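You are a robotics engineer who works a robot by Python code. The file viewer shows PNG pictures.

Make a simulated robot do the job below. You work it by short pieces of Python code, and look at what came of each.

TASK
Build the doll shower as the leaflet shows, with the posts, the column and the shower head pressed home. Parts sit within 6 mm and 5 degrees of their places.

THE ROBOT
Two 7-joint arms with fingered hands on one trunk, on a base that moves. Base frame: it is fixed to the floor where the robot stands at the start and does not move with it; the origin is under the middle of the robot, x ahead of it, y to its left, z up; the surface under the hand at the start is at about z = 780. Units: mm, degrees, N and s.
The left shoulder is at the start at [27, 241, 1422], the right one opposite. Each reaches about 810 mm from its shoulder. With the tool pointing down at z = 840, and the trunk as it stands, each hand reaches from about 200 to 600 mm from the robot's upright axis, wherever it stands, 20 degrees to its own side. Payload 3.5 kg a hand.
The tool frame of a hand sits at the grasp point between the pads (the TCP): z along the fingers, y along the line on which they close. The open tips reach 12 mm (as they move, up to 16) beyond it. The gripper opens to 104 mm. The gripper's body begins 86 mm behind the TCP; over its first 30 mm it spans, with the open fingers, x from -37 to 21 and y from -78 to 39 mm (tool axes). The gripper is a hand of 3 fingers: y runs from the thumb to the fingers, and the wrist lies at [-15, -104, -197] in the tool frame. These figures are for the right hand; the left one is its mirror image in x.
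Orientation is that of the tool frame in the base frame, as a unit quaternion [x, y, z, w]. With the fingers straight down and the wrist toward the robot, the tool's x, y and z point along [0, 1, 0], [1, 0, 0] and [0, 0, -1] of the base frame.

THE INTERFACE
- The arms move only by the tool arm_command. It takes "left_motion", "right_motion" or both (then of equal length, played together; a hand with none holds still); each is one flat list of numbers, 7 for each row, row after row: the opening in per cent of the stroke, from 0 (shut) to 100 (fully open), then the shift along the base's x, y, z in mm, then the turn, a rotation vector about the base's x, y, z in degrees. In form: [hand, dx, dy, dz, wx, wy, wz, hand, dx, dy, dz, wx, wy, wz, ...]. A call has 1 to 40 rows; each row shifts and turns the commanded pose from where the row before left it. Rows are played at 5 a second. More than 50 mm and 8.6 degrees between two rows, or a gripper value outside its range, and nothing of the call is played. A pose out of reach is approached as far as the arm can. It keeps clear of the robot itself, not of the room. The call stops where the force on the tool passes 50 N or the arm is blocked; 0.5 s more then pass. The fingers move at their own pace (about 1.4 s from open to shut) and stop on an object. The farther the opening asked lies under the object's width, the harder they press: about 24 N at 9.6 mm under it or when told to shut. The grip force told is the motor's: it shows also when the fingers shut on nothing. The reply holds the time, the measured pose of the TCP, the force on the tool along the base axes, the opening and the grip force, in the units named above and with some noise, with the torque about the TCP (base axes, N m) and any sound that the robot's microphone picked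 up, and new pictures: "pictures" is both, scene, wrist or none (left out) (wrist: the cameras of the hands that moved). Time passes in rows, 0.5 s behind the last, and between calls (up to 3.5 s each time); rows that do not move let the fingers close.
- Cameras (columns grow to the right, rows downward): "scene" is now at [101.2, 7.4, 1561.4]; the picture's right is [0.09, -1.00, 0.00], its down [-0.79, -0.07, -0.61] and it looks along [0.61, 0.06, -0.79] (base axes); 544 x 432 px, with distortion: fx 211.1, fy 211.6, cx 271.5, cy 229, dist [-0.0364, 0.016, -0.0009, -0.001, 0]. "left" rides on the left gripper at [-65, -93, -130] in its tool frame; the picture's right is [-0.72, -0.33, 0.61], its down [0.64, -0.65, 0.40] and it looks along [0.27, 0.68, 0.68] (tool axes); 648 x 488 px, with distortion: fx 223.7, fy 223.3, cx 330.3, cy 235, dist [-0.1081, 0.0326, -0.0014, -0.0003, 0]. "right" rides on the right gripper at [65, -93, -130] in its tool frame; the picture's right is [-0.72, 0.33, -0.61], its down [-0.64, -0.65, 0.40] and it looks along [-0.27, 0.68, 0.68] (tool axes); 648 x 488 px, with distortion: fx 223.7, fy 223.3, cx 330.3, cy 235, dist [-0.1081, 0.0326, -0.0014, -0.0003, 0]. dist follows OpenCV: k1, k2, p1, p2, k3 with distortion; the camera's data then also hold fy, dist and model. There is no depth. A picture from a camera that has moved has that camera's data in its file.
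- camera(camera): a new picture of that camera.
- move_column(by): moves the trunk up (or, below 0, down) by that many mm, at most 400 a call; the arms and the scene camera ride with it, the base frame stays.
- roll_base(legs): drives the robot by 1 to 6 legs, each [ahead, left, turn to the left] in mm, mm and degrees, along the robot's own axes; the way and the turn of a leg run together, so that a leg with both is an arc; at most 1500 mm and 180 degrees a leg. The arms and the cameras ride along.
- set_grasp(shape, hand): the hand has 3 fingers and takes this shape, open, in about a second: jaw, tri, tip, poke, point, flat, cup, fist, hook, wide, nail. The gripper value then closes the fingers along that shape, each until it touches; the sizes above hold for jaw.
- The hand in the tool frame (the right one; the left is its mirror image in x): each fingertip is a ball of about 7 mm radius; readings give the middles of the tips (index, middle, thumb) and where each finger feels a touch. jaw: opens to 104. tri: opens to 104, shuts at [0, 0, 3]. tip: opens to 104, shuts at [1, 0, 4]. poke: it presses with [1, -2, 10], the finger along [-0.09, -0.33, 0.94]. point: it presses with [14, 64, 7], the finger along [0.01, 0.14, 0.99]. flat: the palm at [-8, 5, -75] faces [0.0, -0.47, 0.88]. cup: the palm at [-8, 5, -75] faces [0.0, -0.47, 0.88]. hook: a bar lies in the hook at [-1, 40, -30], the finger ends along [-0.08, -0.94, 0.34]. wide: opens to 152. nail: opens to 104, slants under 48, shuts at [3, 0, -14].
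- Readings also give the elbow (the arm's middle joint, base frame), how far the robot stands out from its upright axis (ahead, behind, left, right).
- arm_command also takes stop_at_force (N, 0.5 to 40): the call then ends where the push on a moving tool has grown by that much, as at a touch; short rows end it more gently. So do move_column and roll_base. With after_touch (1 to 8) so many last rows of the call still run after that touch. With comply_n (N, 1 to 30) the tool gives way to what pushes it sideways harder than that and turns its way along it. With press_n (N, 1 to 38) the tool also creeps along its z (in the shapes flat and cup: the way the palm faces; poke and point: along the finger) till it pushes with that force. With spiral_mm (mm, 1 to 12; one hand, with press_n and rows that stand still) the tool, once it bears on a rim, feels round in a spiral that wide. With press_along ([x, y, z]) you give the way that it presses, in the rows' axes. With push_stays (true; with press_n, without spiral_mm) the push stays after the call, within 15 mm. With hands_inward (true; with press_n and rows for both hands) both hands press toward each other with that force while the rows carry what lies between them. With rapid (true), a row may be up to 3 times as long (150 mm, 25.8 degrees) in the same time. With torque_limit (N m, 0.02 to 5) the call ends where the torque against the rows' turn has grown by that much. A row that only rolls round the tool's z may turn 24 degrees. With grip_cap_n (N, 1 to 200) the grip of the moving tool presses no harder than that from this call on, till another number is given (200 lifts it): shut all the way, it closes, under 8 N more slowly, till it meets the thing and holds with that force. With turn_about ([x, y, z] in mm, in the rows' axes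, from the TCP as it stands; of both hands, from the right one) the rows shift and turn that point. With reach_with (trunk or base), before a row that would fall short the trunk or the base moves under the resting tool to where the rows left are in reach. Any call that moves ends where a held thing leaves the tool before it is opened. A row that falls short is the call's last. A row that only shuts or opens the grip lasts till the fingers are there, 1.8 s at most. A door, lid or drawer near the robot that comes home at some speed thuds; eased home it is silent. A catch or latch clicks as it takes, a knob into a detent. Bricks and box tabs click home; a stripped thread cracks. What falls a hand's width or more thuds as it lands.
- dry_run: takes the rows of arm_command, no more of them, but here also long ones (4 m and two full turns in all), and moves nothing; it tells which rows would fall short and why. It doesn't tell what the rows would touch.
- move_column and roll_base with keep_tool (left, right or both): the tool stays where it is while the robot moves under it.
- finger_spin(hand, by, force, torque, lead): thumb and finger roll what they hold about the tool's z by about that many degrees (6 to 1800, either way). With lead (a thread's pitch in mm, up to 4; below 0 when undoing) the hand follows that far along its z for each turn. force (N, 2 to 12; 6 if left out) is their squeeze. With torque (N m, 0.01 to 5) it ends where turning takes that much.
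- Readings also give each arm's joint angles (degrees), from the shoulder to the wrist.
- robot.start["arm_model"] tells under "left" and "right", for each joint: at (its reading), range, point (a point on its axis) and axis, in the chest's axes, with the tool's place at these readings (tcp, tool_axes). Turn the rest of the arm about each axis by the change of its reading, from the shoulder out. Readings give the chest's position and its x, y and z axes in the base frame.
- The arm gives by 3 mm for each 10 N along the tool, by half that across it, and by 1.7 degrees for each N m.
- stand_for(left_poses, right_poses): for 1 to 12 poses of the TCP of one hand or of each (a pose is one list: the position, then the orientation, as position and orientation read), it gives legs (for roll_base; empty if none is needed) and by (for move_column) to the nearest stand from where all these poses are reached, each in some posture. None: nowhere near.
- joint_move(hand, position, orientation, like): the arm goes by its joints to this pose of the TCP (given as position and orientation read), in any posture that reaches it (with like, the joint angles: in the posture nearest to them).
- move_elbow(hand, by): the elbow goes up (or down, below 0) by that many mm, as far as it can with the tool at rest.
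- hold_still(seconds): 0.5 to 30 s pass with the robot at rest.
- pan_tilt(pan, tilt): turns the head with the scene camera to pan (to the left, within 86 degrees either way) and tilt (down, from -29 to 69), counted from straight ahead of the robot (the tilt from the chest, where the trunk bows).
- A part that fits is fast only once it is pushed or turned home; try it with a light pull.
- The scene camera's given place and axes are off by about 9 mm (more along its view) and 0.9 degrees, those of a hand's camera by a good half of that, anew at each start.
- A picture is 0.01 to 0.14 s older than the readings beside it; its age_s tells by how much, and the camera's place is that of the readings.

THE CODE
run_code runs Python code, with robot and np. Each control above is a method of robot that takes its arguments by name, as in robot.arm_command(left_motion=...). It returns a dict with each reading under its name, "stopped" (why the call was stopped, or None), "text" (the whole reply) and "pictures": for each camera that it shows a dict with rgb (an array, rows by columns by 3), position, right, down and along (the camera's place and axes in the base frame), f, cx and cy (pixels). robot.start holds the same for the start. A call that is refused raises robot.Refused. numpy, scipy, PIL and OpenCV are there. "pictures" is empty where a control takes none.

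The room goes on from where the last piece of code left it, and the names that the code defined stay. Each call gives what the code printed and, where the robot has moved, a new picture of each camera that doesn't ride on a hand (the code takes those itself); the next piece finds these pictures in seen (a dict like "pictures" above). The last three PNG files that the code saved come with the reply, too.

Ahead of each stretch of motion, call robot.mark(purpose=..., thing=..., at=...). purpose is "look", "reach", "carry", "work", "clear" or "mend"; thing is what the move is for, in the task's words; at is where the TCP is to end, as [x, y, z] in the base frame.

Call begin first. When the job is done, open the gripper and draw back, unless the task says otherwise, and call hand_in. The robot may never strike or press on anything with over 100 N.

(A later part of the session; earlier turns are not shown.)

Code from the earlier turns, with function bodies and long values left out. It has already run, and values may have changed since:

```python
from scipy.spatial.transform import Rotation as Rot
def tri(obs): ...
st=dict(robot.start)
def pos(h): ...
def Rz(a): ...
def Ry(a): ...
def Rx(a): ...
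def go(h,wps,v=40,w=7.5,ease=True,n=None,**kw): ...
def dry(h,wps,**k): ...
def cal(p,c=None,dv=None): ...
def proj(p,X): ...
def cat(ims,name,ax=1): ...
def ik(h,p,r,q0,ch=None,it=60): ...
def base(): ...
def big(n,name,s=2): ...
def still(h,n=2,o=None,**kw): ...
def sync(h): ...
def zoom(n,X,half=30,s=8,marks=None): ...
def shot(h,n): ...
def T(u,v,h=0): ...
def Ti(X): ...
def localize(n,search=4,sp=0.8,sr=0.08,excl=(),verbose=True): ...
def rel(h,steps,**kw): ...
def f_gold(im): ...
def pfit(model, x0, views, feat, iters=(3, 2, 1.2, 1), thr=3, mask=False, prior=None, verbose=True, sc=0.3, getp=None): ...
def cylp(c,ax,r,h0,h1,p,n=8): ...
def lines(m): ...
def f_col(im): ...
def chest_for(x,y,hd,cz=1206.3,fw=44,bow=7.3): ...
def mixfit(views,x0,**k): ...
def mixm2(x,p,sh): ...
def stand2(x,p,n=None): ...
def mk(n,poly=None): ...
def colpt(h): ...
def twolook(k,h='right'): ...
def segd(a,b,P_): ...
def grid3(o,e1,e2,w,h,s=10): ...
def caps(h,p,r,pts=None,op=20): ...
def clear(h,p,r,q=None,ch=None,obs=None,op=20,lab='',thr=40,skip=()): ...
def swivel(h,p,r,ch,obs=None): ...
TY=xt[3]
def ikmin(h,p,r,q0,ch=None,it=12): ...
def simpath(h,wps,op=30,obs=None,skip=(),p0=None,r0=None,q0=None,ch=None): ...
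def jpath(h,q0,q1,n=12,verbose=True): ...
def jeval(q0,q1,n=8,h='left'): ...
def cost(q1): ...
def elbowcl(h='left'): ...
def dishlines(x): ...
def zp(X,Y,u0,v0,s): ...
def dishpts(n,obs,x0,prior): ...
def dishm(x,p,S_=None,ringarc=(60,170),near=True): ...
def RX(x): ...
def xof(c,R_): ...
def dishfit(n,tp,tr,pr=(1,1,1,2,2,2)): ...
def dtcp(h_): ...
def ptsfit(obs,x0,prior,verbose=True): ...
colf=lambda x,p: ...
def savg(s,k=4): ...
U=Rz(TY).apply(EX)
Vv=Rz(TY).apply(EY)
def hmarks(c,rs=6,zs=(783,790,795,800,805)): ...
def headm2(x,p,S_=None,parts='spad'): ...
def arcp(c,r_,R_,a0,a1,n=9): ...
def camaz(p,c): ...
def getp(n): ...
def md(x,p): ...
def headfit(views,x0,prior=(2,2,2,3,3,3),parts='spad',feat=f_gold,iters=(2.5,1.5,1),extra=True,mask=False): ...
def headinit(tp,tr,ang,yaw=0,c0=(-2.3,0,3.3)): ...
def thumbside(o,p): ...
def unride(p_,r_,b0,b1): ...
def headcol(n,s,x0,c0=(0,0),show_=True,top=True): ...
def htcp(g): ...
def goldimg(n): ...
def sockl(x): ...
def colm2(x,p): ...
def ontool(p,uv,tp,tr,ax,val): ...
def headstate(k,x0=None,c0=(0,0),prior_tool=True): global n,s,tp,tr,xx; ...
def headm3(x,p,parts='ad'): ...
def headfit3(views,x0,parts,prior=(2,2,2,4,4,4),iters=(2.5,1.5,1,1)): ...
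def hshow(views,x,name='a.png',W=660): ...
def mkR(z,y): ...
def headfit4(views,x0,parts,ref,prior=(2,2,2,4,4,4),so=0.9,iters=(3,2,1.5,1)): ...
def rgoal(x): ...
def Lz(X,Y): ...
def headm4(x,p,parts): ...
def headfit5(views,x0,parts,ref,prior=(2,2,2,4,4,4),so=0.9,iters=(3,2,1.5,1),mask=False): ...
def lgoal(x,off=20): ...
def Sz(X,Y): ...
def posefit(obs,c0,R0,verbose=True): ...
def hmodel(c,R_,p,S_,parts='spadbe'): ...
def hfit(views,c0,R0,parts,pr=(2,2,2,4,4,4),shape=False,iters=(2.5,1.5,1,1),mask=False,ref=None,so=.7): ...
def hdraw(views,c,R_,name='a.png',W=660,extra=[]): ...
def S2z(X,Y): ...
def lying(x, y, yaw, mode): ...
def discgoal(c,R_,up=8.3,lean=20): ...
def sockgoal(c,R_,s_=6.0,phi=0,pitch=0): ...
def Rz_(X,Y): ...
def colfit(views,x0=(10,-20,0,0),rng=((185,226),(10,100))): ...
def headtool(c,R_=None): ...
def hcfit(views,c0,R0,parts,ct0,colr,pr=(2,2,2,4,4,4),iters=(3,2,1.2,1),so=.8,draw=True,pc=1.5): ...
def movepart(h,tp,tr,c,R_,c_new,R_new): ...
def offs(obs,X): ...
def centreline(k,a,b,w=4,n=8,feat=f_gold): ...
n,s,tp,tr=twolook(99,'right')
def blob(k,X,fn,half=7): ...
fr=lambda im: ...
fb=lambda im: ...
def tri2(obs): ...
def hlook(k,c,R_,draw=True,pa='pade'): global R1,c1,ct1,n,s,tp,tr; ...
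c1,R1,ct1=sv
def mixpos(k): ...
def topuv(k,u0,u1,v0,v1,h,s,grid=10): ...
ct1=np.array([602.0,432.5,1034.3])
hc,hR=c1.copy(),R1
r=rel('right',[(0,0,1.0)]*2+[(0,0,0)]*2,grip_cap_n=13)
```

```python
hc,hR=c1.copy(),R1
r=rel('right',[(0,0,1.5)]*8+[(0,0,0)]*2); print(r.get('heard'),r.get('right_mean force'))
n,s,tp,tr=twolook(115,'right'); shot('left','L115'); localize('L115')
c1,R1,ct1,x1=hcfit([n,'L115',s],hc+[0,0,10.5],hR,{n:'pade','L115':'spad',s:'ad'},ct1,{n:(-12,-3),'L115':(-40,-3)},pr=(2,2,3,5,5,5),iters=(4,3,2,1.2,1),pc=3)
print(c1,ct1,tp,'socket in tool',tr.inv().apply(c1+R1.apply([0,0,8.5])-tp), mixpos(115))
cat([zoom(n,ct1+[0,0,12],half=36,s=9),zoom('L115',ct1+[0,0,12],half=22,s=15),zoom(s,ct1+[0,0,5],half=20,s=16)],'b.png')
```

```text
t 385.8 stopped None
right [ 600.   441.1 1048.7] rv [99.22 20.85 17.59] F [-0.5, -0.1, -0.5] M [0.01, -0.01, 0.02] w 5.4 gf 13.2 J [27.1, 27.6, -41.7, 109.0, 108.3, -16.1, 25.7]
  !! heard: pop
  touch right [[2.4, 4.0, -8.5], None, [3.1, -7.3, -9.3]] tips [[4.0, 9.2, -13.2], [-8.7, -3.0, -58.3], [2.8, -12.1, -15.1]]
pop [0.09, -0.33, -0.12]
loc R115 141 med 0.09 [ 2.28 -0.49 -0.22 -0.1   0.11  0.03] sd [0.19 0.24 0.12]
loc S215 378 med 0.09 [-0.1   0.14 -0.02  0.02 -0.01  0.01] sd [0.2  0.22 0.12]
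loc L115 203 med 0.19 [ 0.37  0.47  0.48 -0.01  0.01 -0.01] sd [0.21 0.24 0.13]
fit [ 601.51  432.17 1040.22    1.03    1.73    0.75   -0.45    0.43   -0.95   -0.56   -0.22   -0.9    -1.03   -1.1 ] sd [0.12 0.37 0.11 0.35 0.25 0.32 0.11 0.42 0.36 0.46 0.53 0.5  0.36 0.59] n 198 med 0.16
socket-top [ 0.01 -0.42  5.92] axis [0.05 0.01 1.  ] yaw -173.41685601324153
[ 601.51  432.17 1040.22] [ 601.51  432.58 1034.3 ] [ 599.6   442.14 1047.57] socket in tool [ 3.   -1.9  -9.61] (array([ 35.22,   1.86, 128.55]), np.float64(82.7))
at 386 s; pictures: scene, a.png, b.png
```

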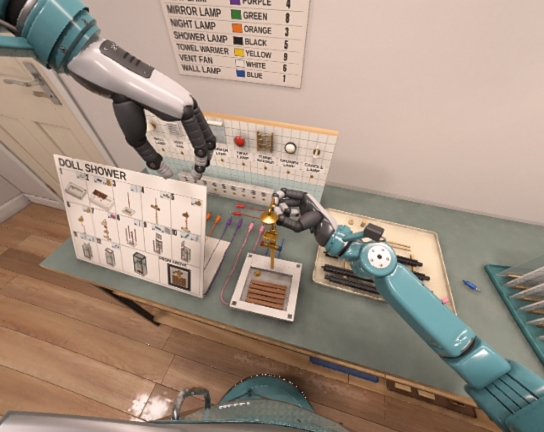

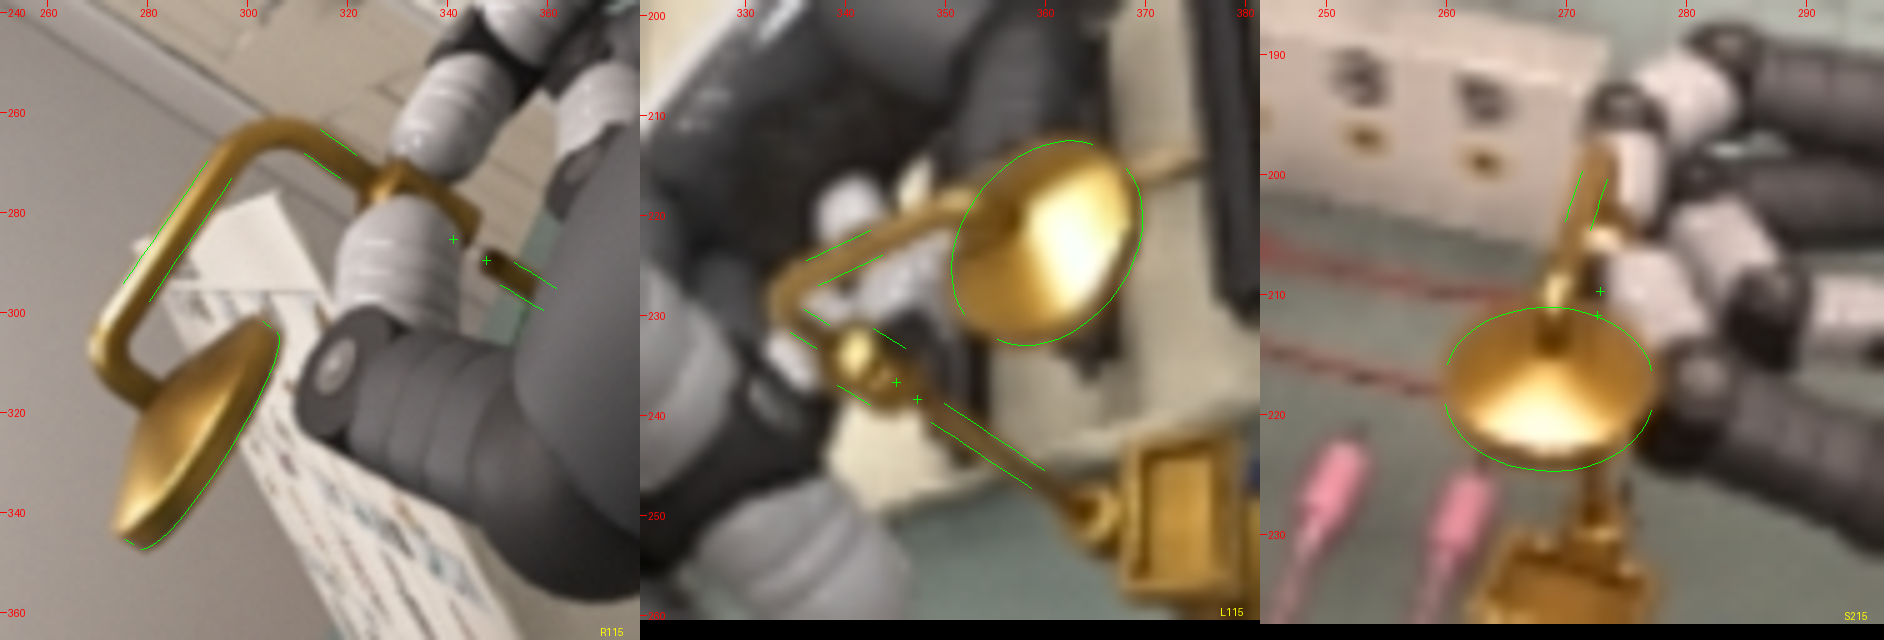

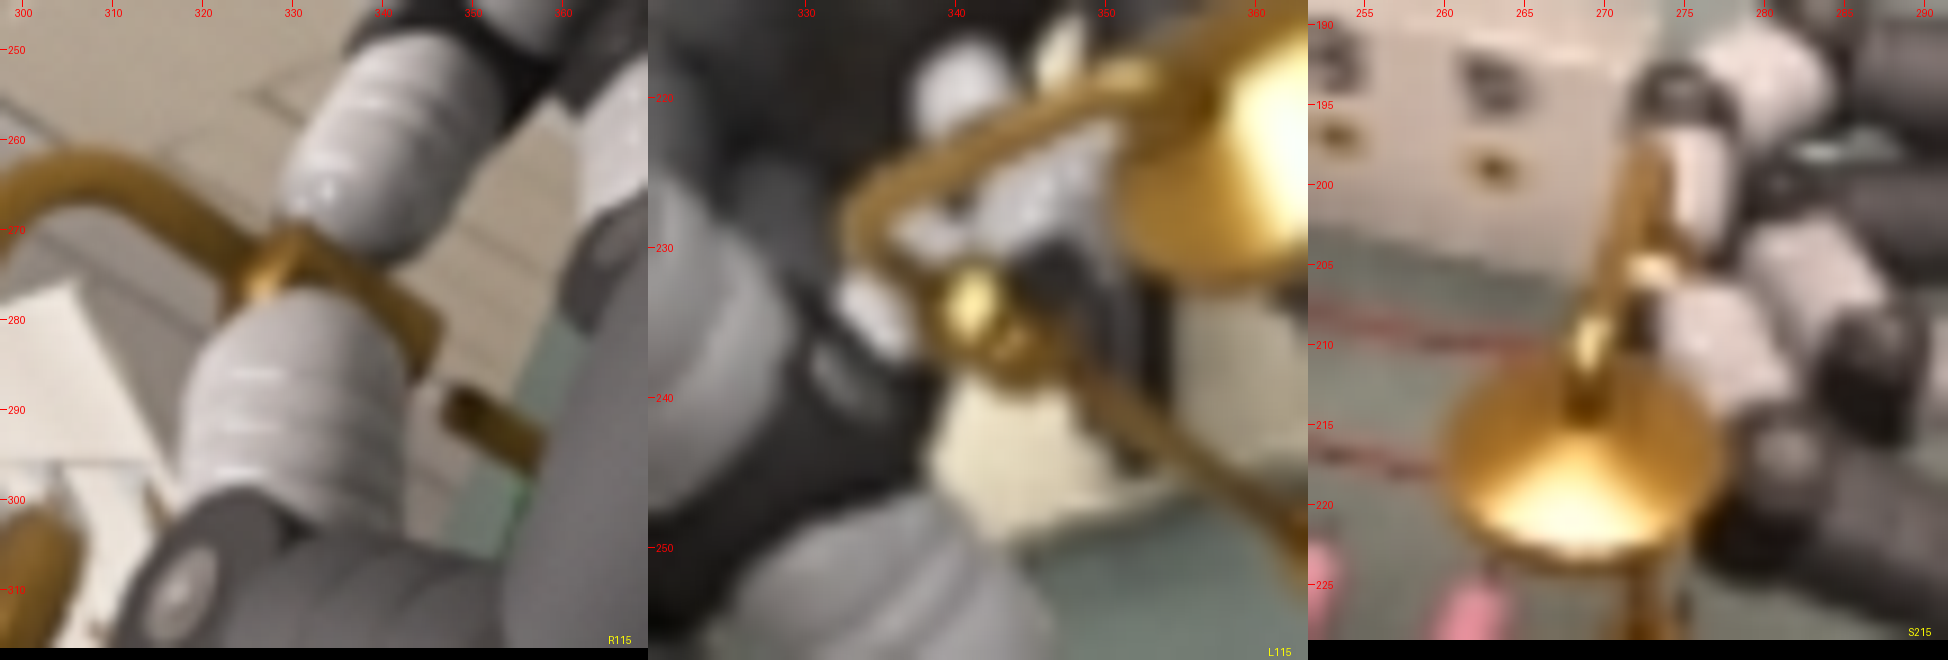

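```python
hc,hR=c1.copy(),R1
robot.mark(purpose='work',thing='shower head',at=list(map(float,tp-[0,0,17])))
r=rel('right',[(0,0.12,-1.5,0,-0.7,0)]*3+[(0,0,-1.2)]*4,turn_about=list(map(float,hc-tp)),stop_at_force=6); print(r.get('heard'))
hlook(116,hc+[0,0.3,-8],Ry(-2)*hR); print('socket in tool',tr.inv().apply(c1+R1.apply([0,0,8.5])-tp), mixpos(116))
```

```text
t 387.5 stopped None
right [ 599.   441.9 1041.7] rv [98.85 19.44 19.34] F [-0.2, 0.1, 2.6] M [-0.03, 0.02, 0.0] w 5.2 gf 13.1 J [24.8, 25.3, -38.9, 107.4, 109.8, -19.3, 20.1]
  touch right [[2.7, 4.5, -9.7], None, [2.2, -6.7, -11.2]] tips [[4.0, 9.2, -13.2], [-8.7, -3.0, -58.3], [2.8, -12.1, -15.1]]
None
loc R116 142 med 0.07 [ 0.91 -0.79  0.54 -0.06  0.09  0.04] sd [0.18 0.24 0.12]
loc S216 378 med 0.08 [-0.11  0.22 -0.01  0.03 -0.    0.01] sd [0.2  0.22 0.12]
fit [ 601.97  431.91 1033.03    0.08   -0.5    -1.11    0.2    -0.33   -0.74   -0.42   -0.75   -1.23   -1.     -0.95] sd [0.12 0.36 0.11 0.39 0.25 0.36 0.15 0.41 0.35 0.45 0.57 0.5  0.36 0.6 ] n 196 med 0.19
socket-top [ 0.27 -0.35 -1.27] axis [0.   0.01 1.  ] yaw -174.53645740551897
head [ 601.97  431.91 1033.03] tool [ 599.75  441.94 1040.2 ] socket in tool [ -5.22  -2.27 -11.16]
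socket in tool [ 3.13 -1.95 -9.64] (array([ 35.11,   2.07, 128.91]), np.float64(84.1))
at 388 s; pictures: scene, a.png
```

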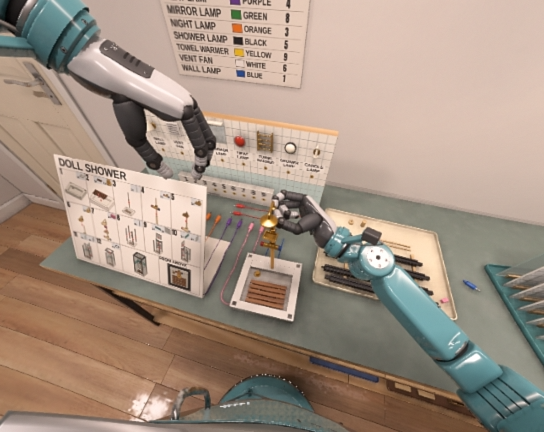

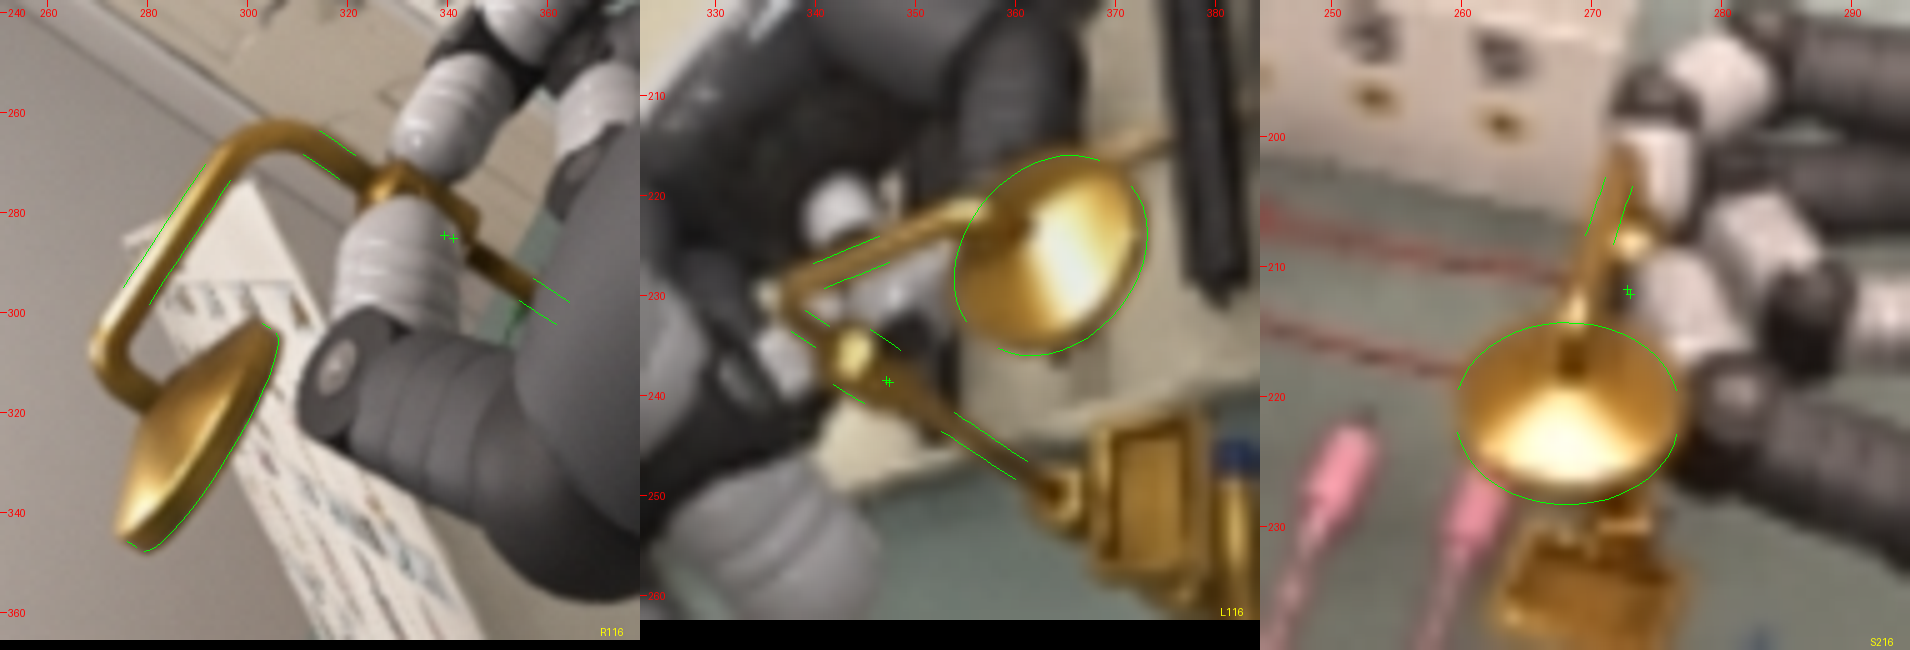

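```python
hc,hR=c1.copy(),R1
r=rel('right',[(0,0,-2.0)]*7,stop_at_force=10.5); print(r.get('heard'))
hlook(117,hc+[0,0,-6.5],hR); print('socket in tool',tr.inv().apply(c1+R1.apply([0,0,8.5])-tp), mixpos(117))
```

```text
t 389.3 stopped None
right [ 599.7  440.9 1031.1] rv [98.98 19.42 19.14] F [-0.2, -0.1, 10.7] M [-0.12, -0.04, -0.03] w 4.4 gf 12.6 J [22.8, 23.4, -37.0, 105.7, 111.3, -21.7, 16.0]
  !! heard: snap
  touch right [[3.9, 2.8, -8.9], None, [3.9, -8.1, -10.7]] tips [[3.6, 8.1, -14.0], [-8.7, -3.0, -58.3], [3.9, -11.7, -15.4]]
snap
loc R117 145 med 0.08 [-0.12 -1.05  0.57  0.02  0.06  0.07] sd [0.17 0.23 0.12]
loc S217 383 med 0.09 [ 0.    0.26  0.09  0.03 -0.01  0.  ] sd [0.2  0.21 0.11]
fit [ 601.27  432.27 1025.79    0.37   -0.      2.74   -0.06    0.16   -0.9    -0.64   -0.28   -1.07   -0.45   -0.99] sd [0.12 0.37 0.11 0.39 0.25 0.32 0.1  0.41 0.35 0.44 0.55 0.51 0.36 0.6 ] n 189 med 0.17
socket-top [-0.38 -0.15 -8.51] axis [ 0. -0.  1.] yaw -171.7939834588203
head [ 601.27  432.27 1025.79] tool [ 599.36  442.12 1029.66] socket in tool [ -2.   -2.4 -10.3]
socket in tool [ 6.36 -2.07 -8.81] (array([ 34.77,   2.02, 128.47]), np.float64(84.3))
at 389 s; pictures: scene, a.png
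```

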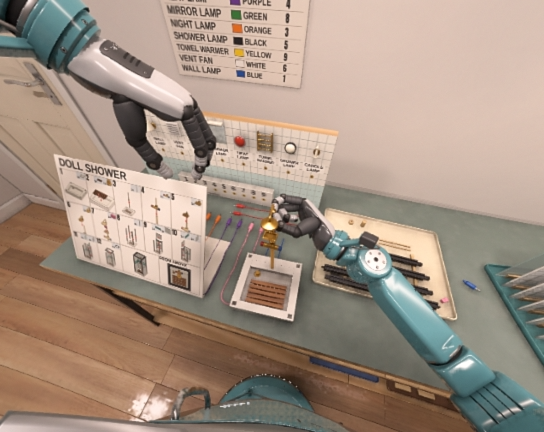

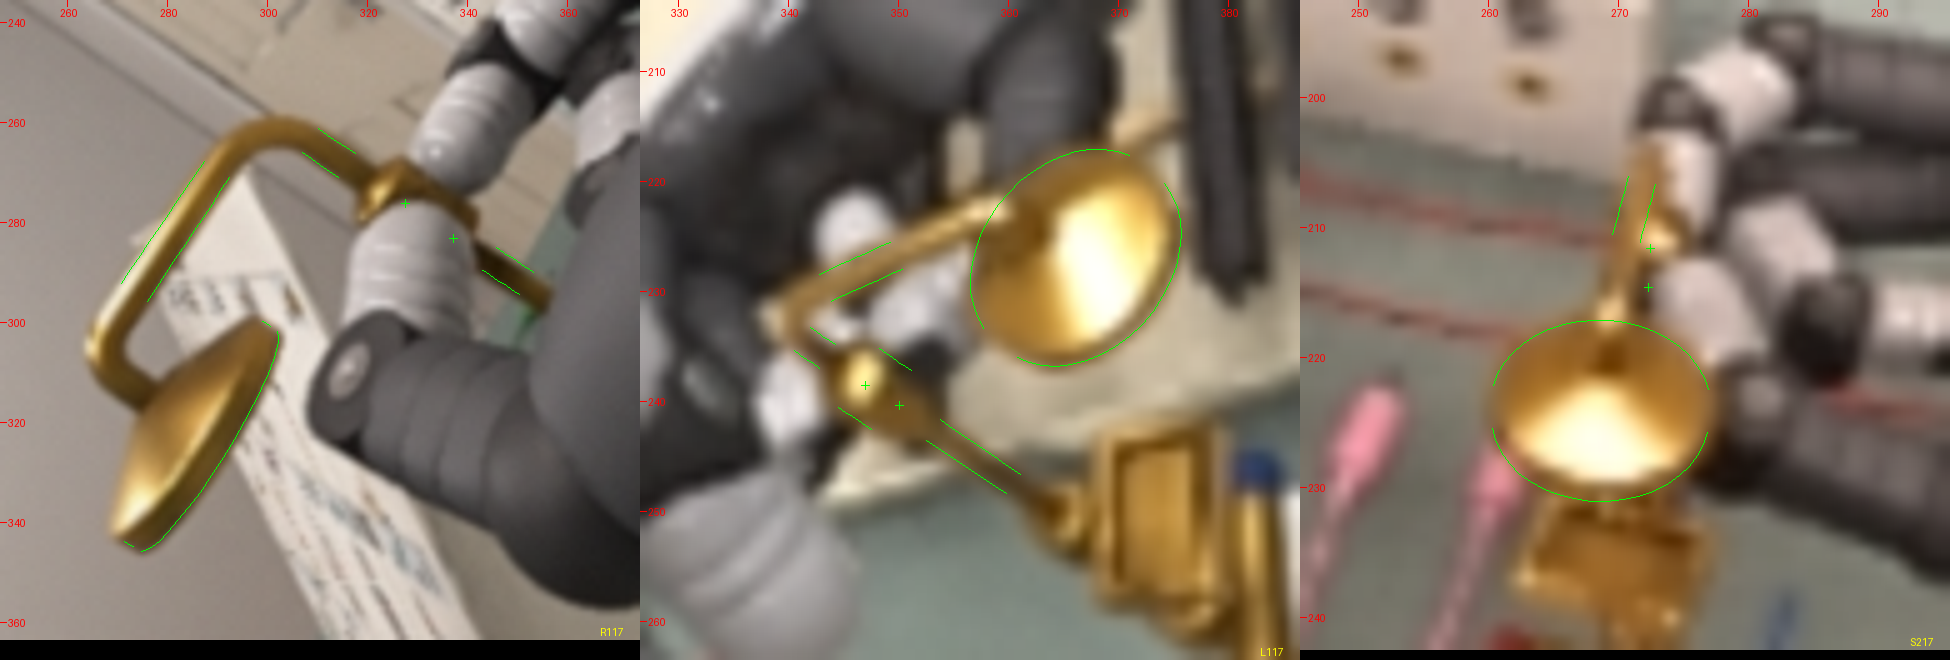

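```python
hc,hR=c1.copy(),R1
r=rel('right',[(0,0,1.3,0,0,-0.4)]*4+[(0,0,0)]*2,turn_about=list(map(float,hc-tp))); print(r.get('heard'),r.get('right_mean force'))
f0=r.get('right_mean force')[2]
dz=float(np.clip((f0+2.2)*0.5,0.5,3))
r=rel('right',[(0,0,dz/2)]*2+[(0,0,0)]*3); print(r.get('heard'),r.get('right_mean force'))
hlook(118,hc+[0,0,0.5],hR); print('socket in tool',tr.inv().apply(c1+R1.apply([0,0,8.5])-tp), mixpos(118))
```

```text
t 390.6 stopped None
right [ 599.   441.9 1031.8] rv [98.63 18.09 18.09] F [0.1, 0.0, 1.6] M [-0.02, -0.02, -0.03] w 4.4 gf 12.8 J [23.1, 24.8, -38.5, 107.2, 109.1, -18.4, 18.7]
  touch right [[2.2, 2.7, -9.0], None, [3.7, -7.5, -9.5]] tips [[3.5, 8.2, -12.9], [-8.7, -3.0, -58.3], [3.9, -11.7, -15.4]]
None [0.04, -0.22, 1.31]
t 391.7 stopped None
right [ 600.1  441.3 1032.7] rv [98.74 18.19 18.  ] F [-0.4, -0.5, -3.0] M [0.04, 0.03, 0.03] w 4.4 gf 13.3 J [23.3, 25.0, -38.8, 107.5, 108.8, -18.0, 19.3]
  touch right [[0.2, 2.8, -9.0], None, [2.9, -8.2, -9.5]] tips [[3.5, 8.2, -12.9], [-8.7, -3.0, -58.3], [1.8, -13.5, -15.2]]
None [-0.34, 0.0, -2.67]
loc R118 141 med 0.08 [ 0.81  0.16  1.04 -0.1   0.11  0.02] sd [0.17 0.23 0.12]
loc S218 381 med 0.09 [-0.06  0.23 -0.06  0.02 -0.01  0.01] sd [0.2  0.21 0.11]
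fit [ 601.67  432.13 1025.93    1.04   -2.7    -0.18   -0.61    0.22   -0.91   -0.36   -0.55   -1.15   -0.16   -0.72] sd [0.13 0.37 0.12 0.41 0.27 0.34 0.11 0.39 0.37 0.44 0.58 0.51 0.36 0.61] n 184 med 0.18
socket-top [ 0.63 -0.52 -8.37] axis [-0.04 -0.02  1.  ] yaw -171.99069163443139
head [ 601.67  432.13 1025.93] tool [ 600.01  441.45 1031.6 ] socket in tool [ -3.95  -2.2  -10.07]
socket in tool [ 4.42 -2.35 -8.63] (array([ 34.93,   1.98, 128.67]), np.float64(83.9))
at 392 s; pictures: scene, a.png
```

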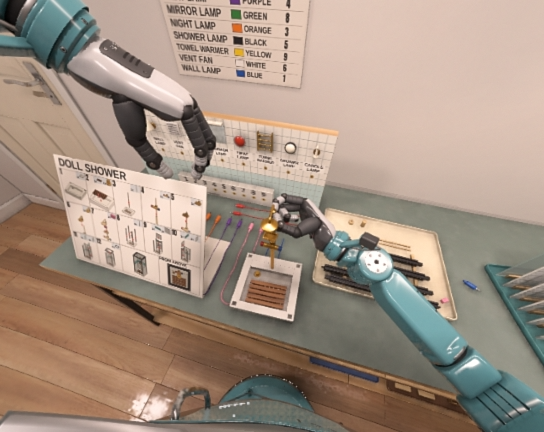

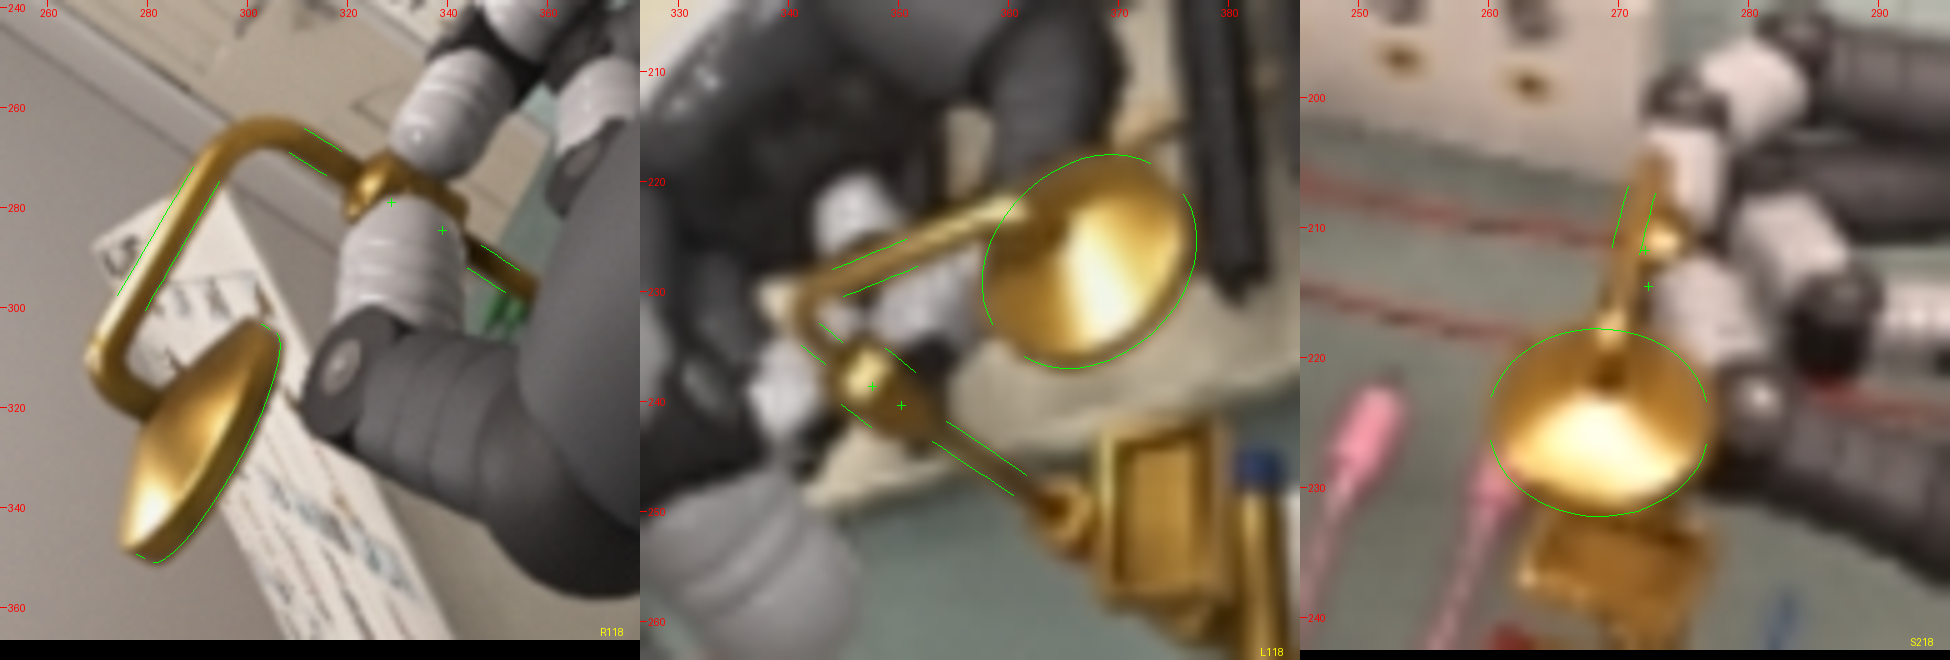

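```python
hc,hR=c1.copy(),R1
robot.mark(purpose='clear',thing='shower head',at=list(map(float,tp-Vv*30)))
r=rel('right',[(0,0,-1.2)])
r=still('right',1,o=19)
sync('right')
Rm_=Rx(-5)*mkR(Vv,U); print(Rm_.as_matrix())
capc=T(37.3-2.3,1.8-21,129)
pm_=capc-Rm_.apply([3,0.3,-13]); print(Ti(pm_))
wps=[(pos('right')-Vv*28+U*2,None,20,12),(pm_-Vv*25,Rm_,20,25),(pm_,Rm_,20,10)]
x=dry('right',wps)
q,e,pts=ik('right',pm_,Rm_,st['right_joint angles']); print(q,e,pts[3],pts[5])
```

```text
t 392.3 stopped None
right [ 598.9  441.3 1031.8] rv [98.93 18.11 18.02] F [0.0, -0.2, 1.5] M [-0.02, 0.0, -0.01] w 4.4 gf 13.2 J [23.2, 24.7, -38.6, 107.3, 108.9, -18.2, 18.9]
  touch right [[0.6, 2.7, -9.2], None, [2.3, -7.6, -10.4]] tips [[3.5, 8.2, -12.9], [-8.7, -3.0, -58.3], [1.8, -13.5, -15.2]]
t 393.6 stopped None
right [ 600.5  441.9 1031.1] rv [98.74 18.19 18.  ] F [0.0, 0.9, 0.2] M [0.02, 0.02, -0.02] w 18.8 gf 0.2 J [23.1, 24.7, -38.6, 107.3, 109.0, -18.3, 18.8]
[[-0.    0.99 -0.11]
 [ 0.09  0.11  0.99]
 [ 1.   -0.01 -0.09]]
[ 34.67  -6.51 124.89]
every row is in reach
right fingertips at the last pose, as now bent (base frame): [[608.0, 410.0, 934.0], [591.0, 371.0, 925.0], [573.0, 404.0, 933.0]]
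[ 37.53  40.71 -77.13 112.3  119.94  25.69   9.18] 3.874374503854089e-13 [461.97 -55.49 995.82] [505.72 213.09 930.47]
at 394 s; pictures: scene
```

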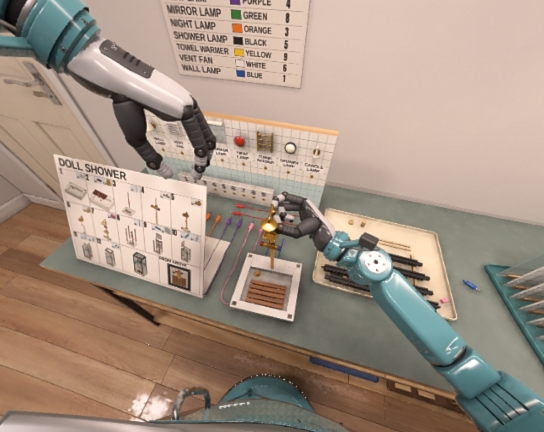

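```python
robot.mark(purpose='reach',thing='mixer',at=list(map(float,pm_)))
r=go('right',wps,v=25,w=6)
n,s,tp,tr=twolook(119,'right'); shot('left','L119'); localize('L119',verbose=False)
def mixfit(views,x0=None):
    x0=np.r_[T(49.1,1.8,123.2),TY+90-6] if x0 is None else x0
    def md(x,p):
        R_=Rz(x[3]); c=np.array(x[:3]); ex,ey_,ez=R_.as_matrix().T; b=c+ey_*11.8+ez*5.8
        return cylp(b,ex,5.5,-13,16,p,16)
    x=pfit(md,x0,views,f_gold,iters=(3,2,1,1),thr=5,prior=[1,1,1,6]); print('mixer',Ti(x[:3]),'yaw off',round(x[3]-TY-90,1)); return x,md
xm,md=mixfit([n,'L119',s]); print(mixpos(119))
tips=np.array(st['right_fingertips']); print([Ti(a) for a in tp+tr.apply(tips)])
c1,R1,ct1,x1=hcfit(['L119',s],hc,hR,{'L119':'spad',s:'ad'},ct1,{'L119':(-44,-16)},pr=(2,2,1,3,3,5),iters=(3,2,1.2,1),draw=False); print(c1)
cat([zoom(k,T(37,0,129),half=h_,s=s_,marks=lines(md(xm,cal(k)))) for k,h_,s_ in [(n,70,5),('L119',35,10),(s,25,14)]],'a.png')
```

```text
t 396.1 stopped None
right [588.4 420.6 929.8] rv [85.19  5.35  4.63] F [-0.6, 0.7, 0.2] M [0.01, 0.04, -0.02] w 19.6 gf 0.1 J [34.9, 40.3, -73.5, 112.5, 121.4, 23.3, 6.6]
loc R119 182 med 0.08 [ 1.03  0.54  0.03 -0.01  0.11  0.08] sd [0.14 0.22 0.06]
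loc S219 389 med 0.09 [ 0.06  0.4   0.05  0.03 -0.02  0.01] sd [0.2  0.21 0.1 ]
fit [602.55 430.82 922.61  94.63] sd [0.24 1.   0.32 0.82] n 68 med 0.21
mixer [ 49.79   1.78 120.04] yaw off -1.5
(array([ 34.58,   2.38, 129.56]), np.float64(84.1))
[array([ 51.47, -19.08, 130.19]), array([ 30.77, -53.21, 121.31]), array([ 16.38, -21.12, 130.64])]
fit [ 601.04  432.25 1025.87   -0.72   -1.27   -0.45   -0.04    0.01   -0.52   -0.42   -0.21] sd [0.52 0.5  0.59 0.59 0.71 0.45 1.15 0.97 0.51 0.56 0.63] n 142 med 0.22
socket-top [ 0.04 -0.4  -8.43] axis [-0.07 -0.01  1.  ] yaw -172.38824692115944
[ 601.04  432.25 1025.87]
at 396 s; pictures: scene
```

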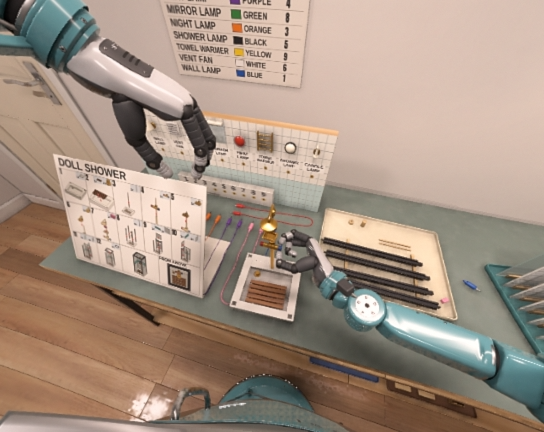

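```python
ims=[zoom(k,T(37,0,129),half=h_,s=s_,marks=lines(md(xm,cal(k)))) for k,h_,s_ in [(n,70,5),('L119',35,10),(s,25,14)]]
cat(ims,'b.png'); big(n,'c.png',2)
```

```text
at 396 s; pictures: c.png
```

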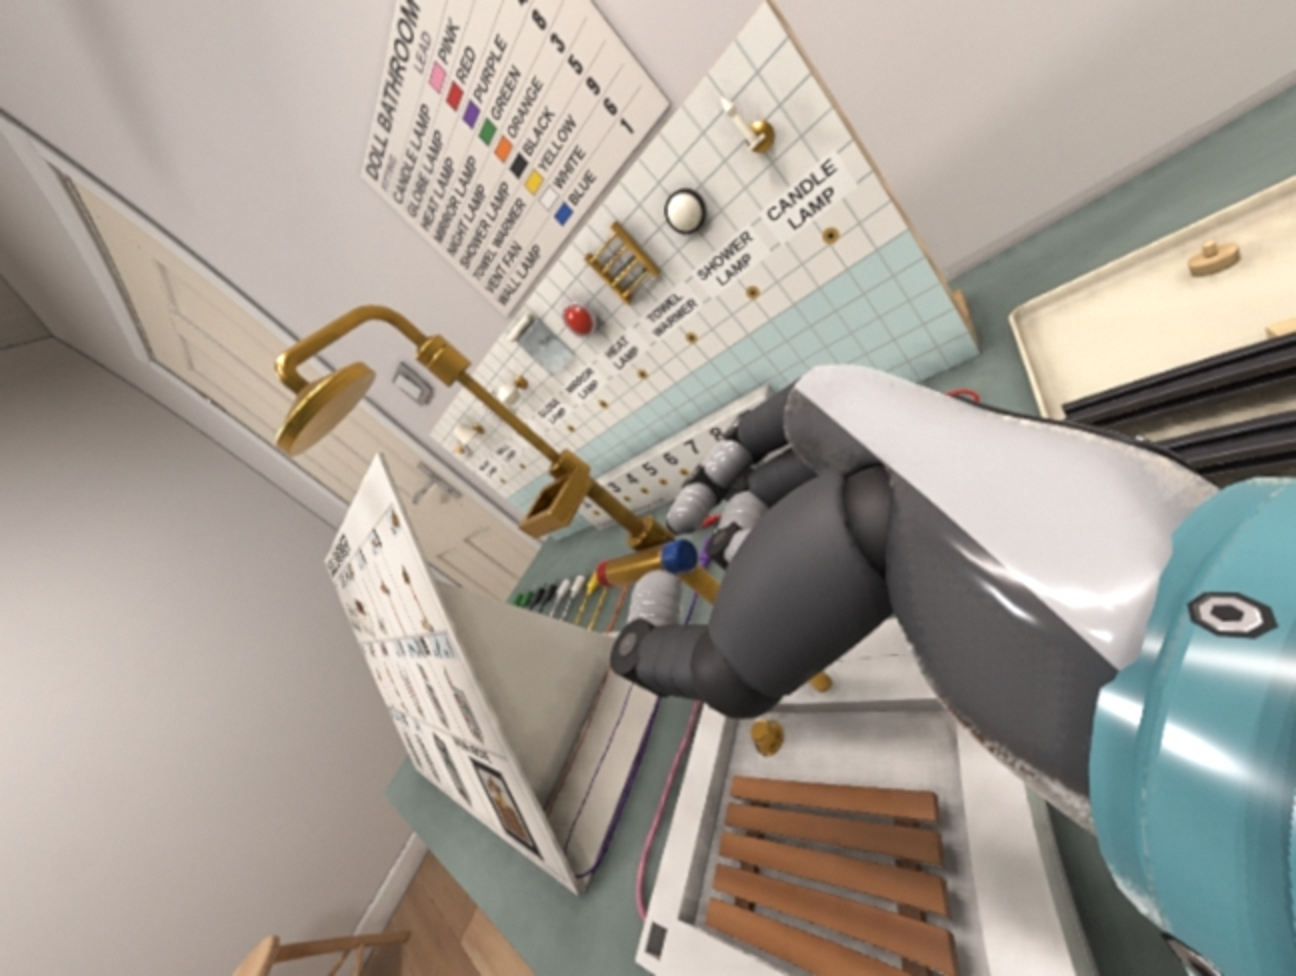

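```python
cat([zoom(k,T(37,0,129),half=h_,s=s_,marks=lines(md(xm,cal(k)))) for k,h_,s_ in [(n,45,7),('L119',32,10),(s,22,14)]],'b.png')
c1,R1,ct1,x1=hcfit([n,'L119',s],hc,Rz(-172),{n:'spadeb','L119':'spad',s:'ad'},ct1,{n:(-50,-14),'L119':(-44,-16)},pr=(2,2,1,4,4,5),iters=(3,2,1.2,1)); print(c1)
```

```text
fit [ 601.11  433.09 1025.46    1.81   -2.29    0.26    0.37    0.44   -0.58   -0.16   -0.32   -1.05   -0.24   -0.44] sd [0.12 0.22 0.09 0.32 0.13 0.24 0.19 0.31 0.38 0.39 0.54 0.5  0.32 0.62] n 229 med 0.2
socket-top [-0.27  0.01 -8.84] axis [-0.04 -0.03  1.  ] yaw -171.77427303465677
[ 601.11  433.09 1025.46]
at 396 s; pictures: b.png, a.png
```

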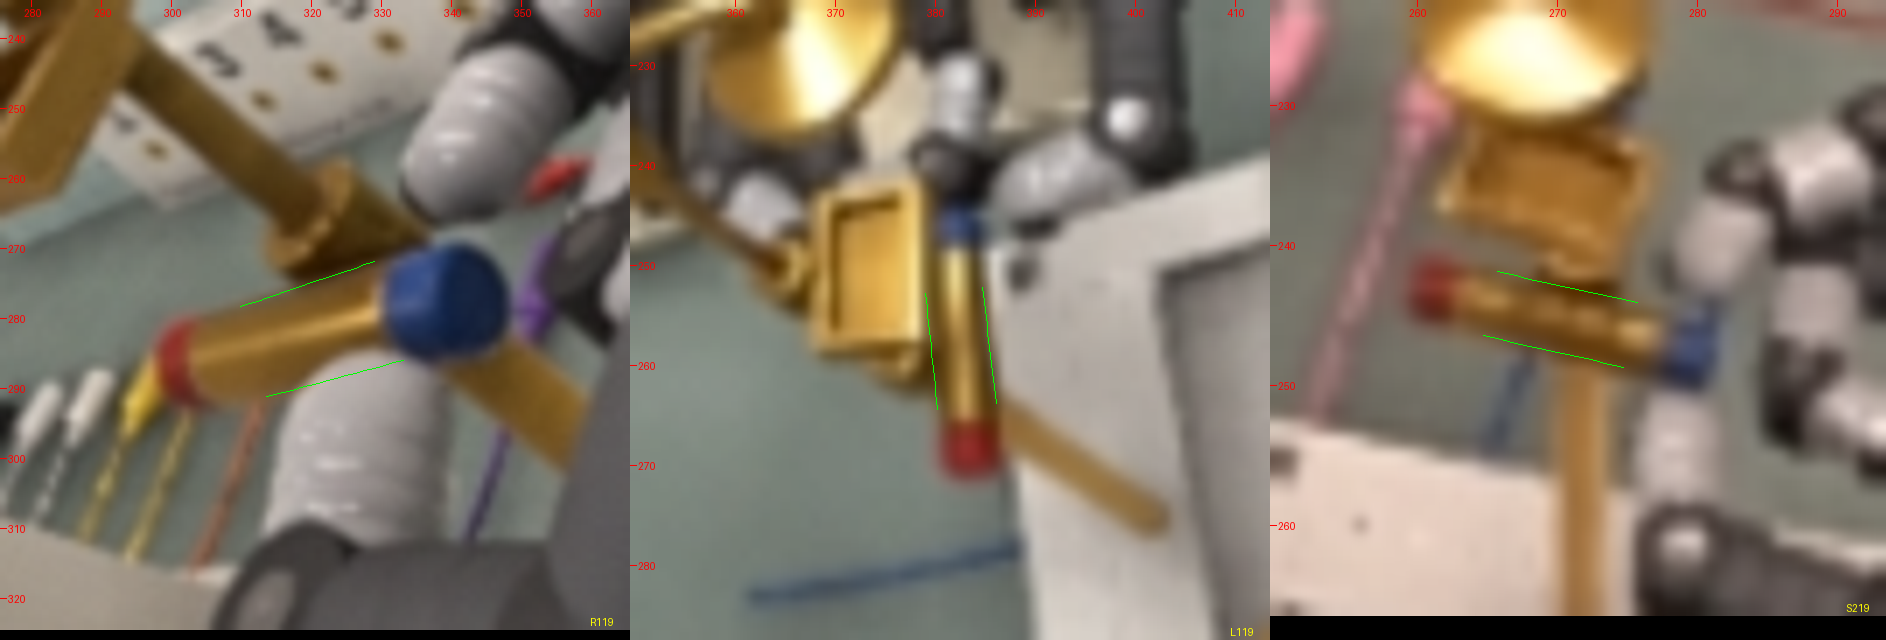

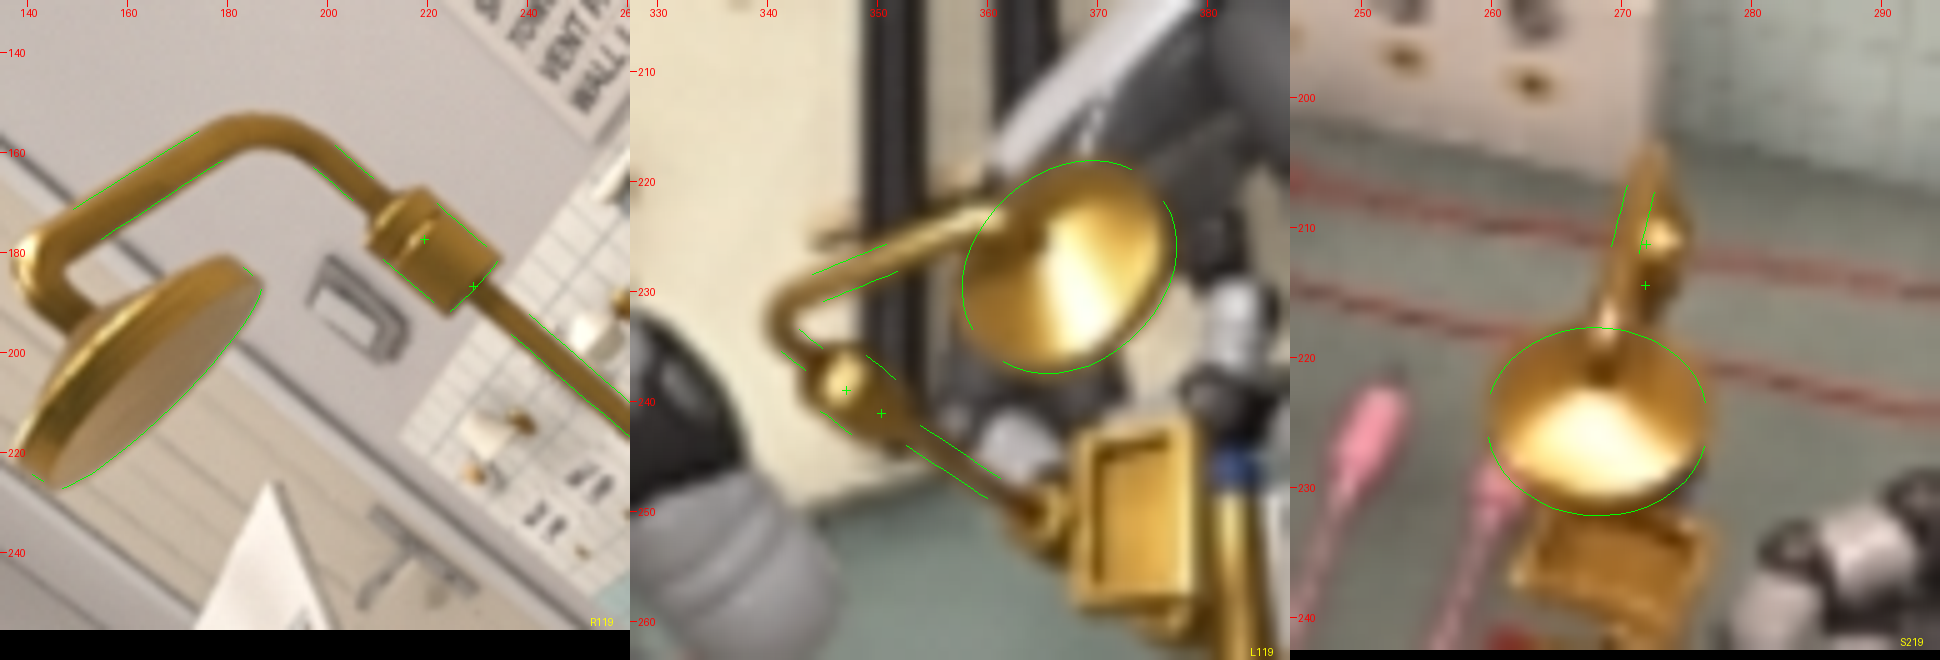

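```python
def f_sat(im):
    im=im.astype('f4'); return (im.max(-1)-im.min(-1))/(im.max(-1)+15)*150
def mixfit(views,x0=None,draw=True):
    x0=np.r_[T(49.1,1.8,121),TY+90-4,0,0,5.4] if x0 is None else x0
    def md(x,p):
        R_=Rot.from_rotvec(np.radians([x[4],x[5],0]))*Rz(x[3]); c=np.array(x[:3]); ex,ey_,ez=R_.as_matrix().T; b=c+ey_*11.8+ez*5.8
        return cylp(b,ex,x[6],-23,23,p,24)
    x=pfit(md,x0,views,f_sat,iters=(3,2,1,1),thr=8,prior=[1.5,1,3,8,4,.3,.5]); print('mixer',Ti(x[:3]),'yaw off',round(x[3]-TY-90,1),'roll',x[4])
    if draw: cat([zoom(k,T(37,0,127),half=h_,s=s_,marks=lines(md(x,cal(k)))) for k in views for h_ in [int(42*cal(k)['f']/np.linalg.norm(cal(k)['position']-x[:3]))+3] for s_ in [int(320/h_)]],'b.png')
    return x
xm=mixfit([n,'L119',s])
```

```text
fit [602.62 430.81 922.34  95.9    2.98   0.     5.4 ] sd [0.21 1.   0.22 0.75 0.84 0.3  0.05] n 114 med 0.12
mixer [ 49.85   1.76 119.77] yaw off -0.3 roll 2.9820489118043443
at 396 s; pictures: b.png
```

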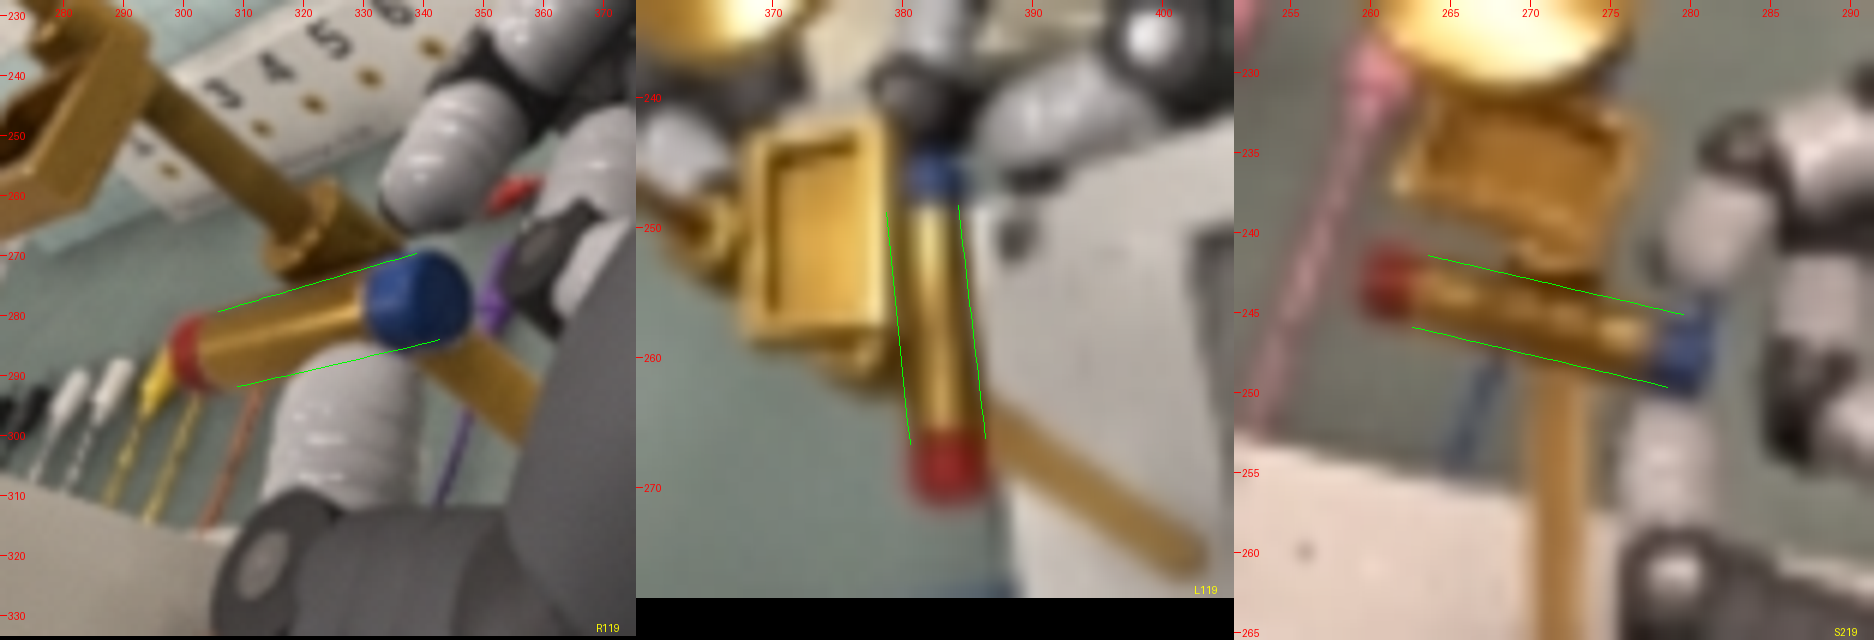

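```python
a,ea=tri([(cal('R119'),303.3,286.1),(cal('L119'),383.4,268.2),(cal('S219'),261.2,243.4)])
b,eb=tri([(cal('R119'),339,277.4),(cal('L119'),382.5,246.6),(cal('S219'),279.7,247.8)])
d=Ti(a)-Ti(b); print(Ti(a),ea,Ti(b),eb,'yaw',np.degrees(np.arctan2(d[1],d[0]))-90,'roll',np.degrees(np.arctan2(d[2],d[1])))
tips=np.array(st['right_fingertips']); print([Ti(a) for a in tp+tr.apply(tips)])
print(proj(cal('R119'),tp+tr.apply(tips)), proj(cal('L119'),tp+tr.apply(tips)), proj(cal('S219'),tp+tr.apply(tips)))
```

```text
[ 37.56  25.06 127.95] [0.  0.5 0.6] [ 34.55 -19.75 127.6 ] [0.2 0.5 0.6] yaw -3.846345520156973 roll 0.4520106532042439
[array([ 51.47, -19.08, 130.19]), array([ 30.77, -53.21, 121.31]), array([ 16.38, -21.12, 130.64])]
[[342.43 257.85]
 [381.63 275.74]
 [328.85 296.27]] [[373.98 249.02]
 [383.18 232.73]
 [389.98 242.61]] [[280.89 241.54]
 [293.38 253.69]
 [278.79 253.96]]
at 396 s; pictures: none, as the robot has not moved
```

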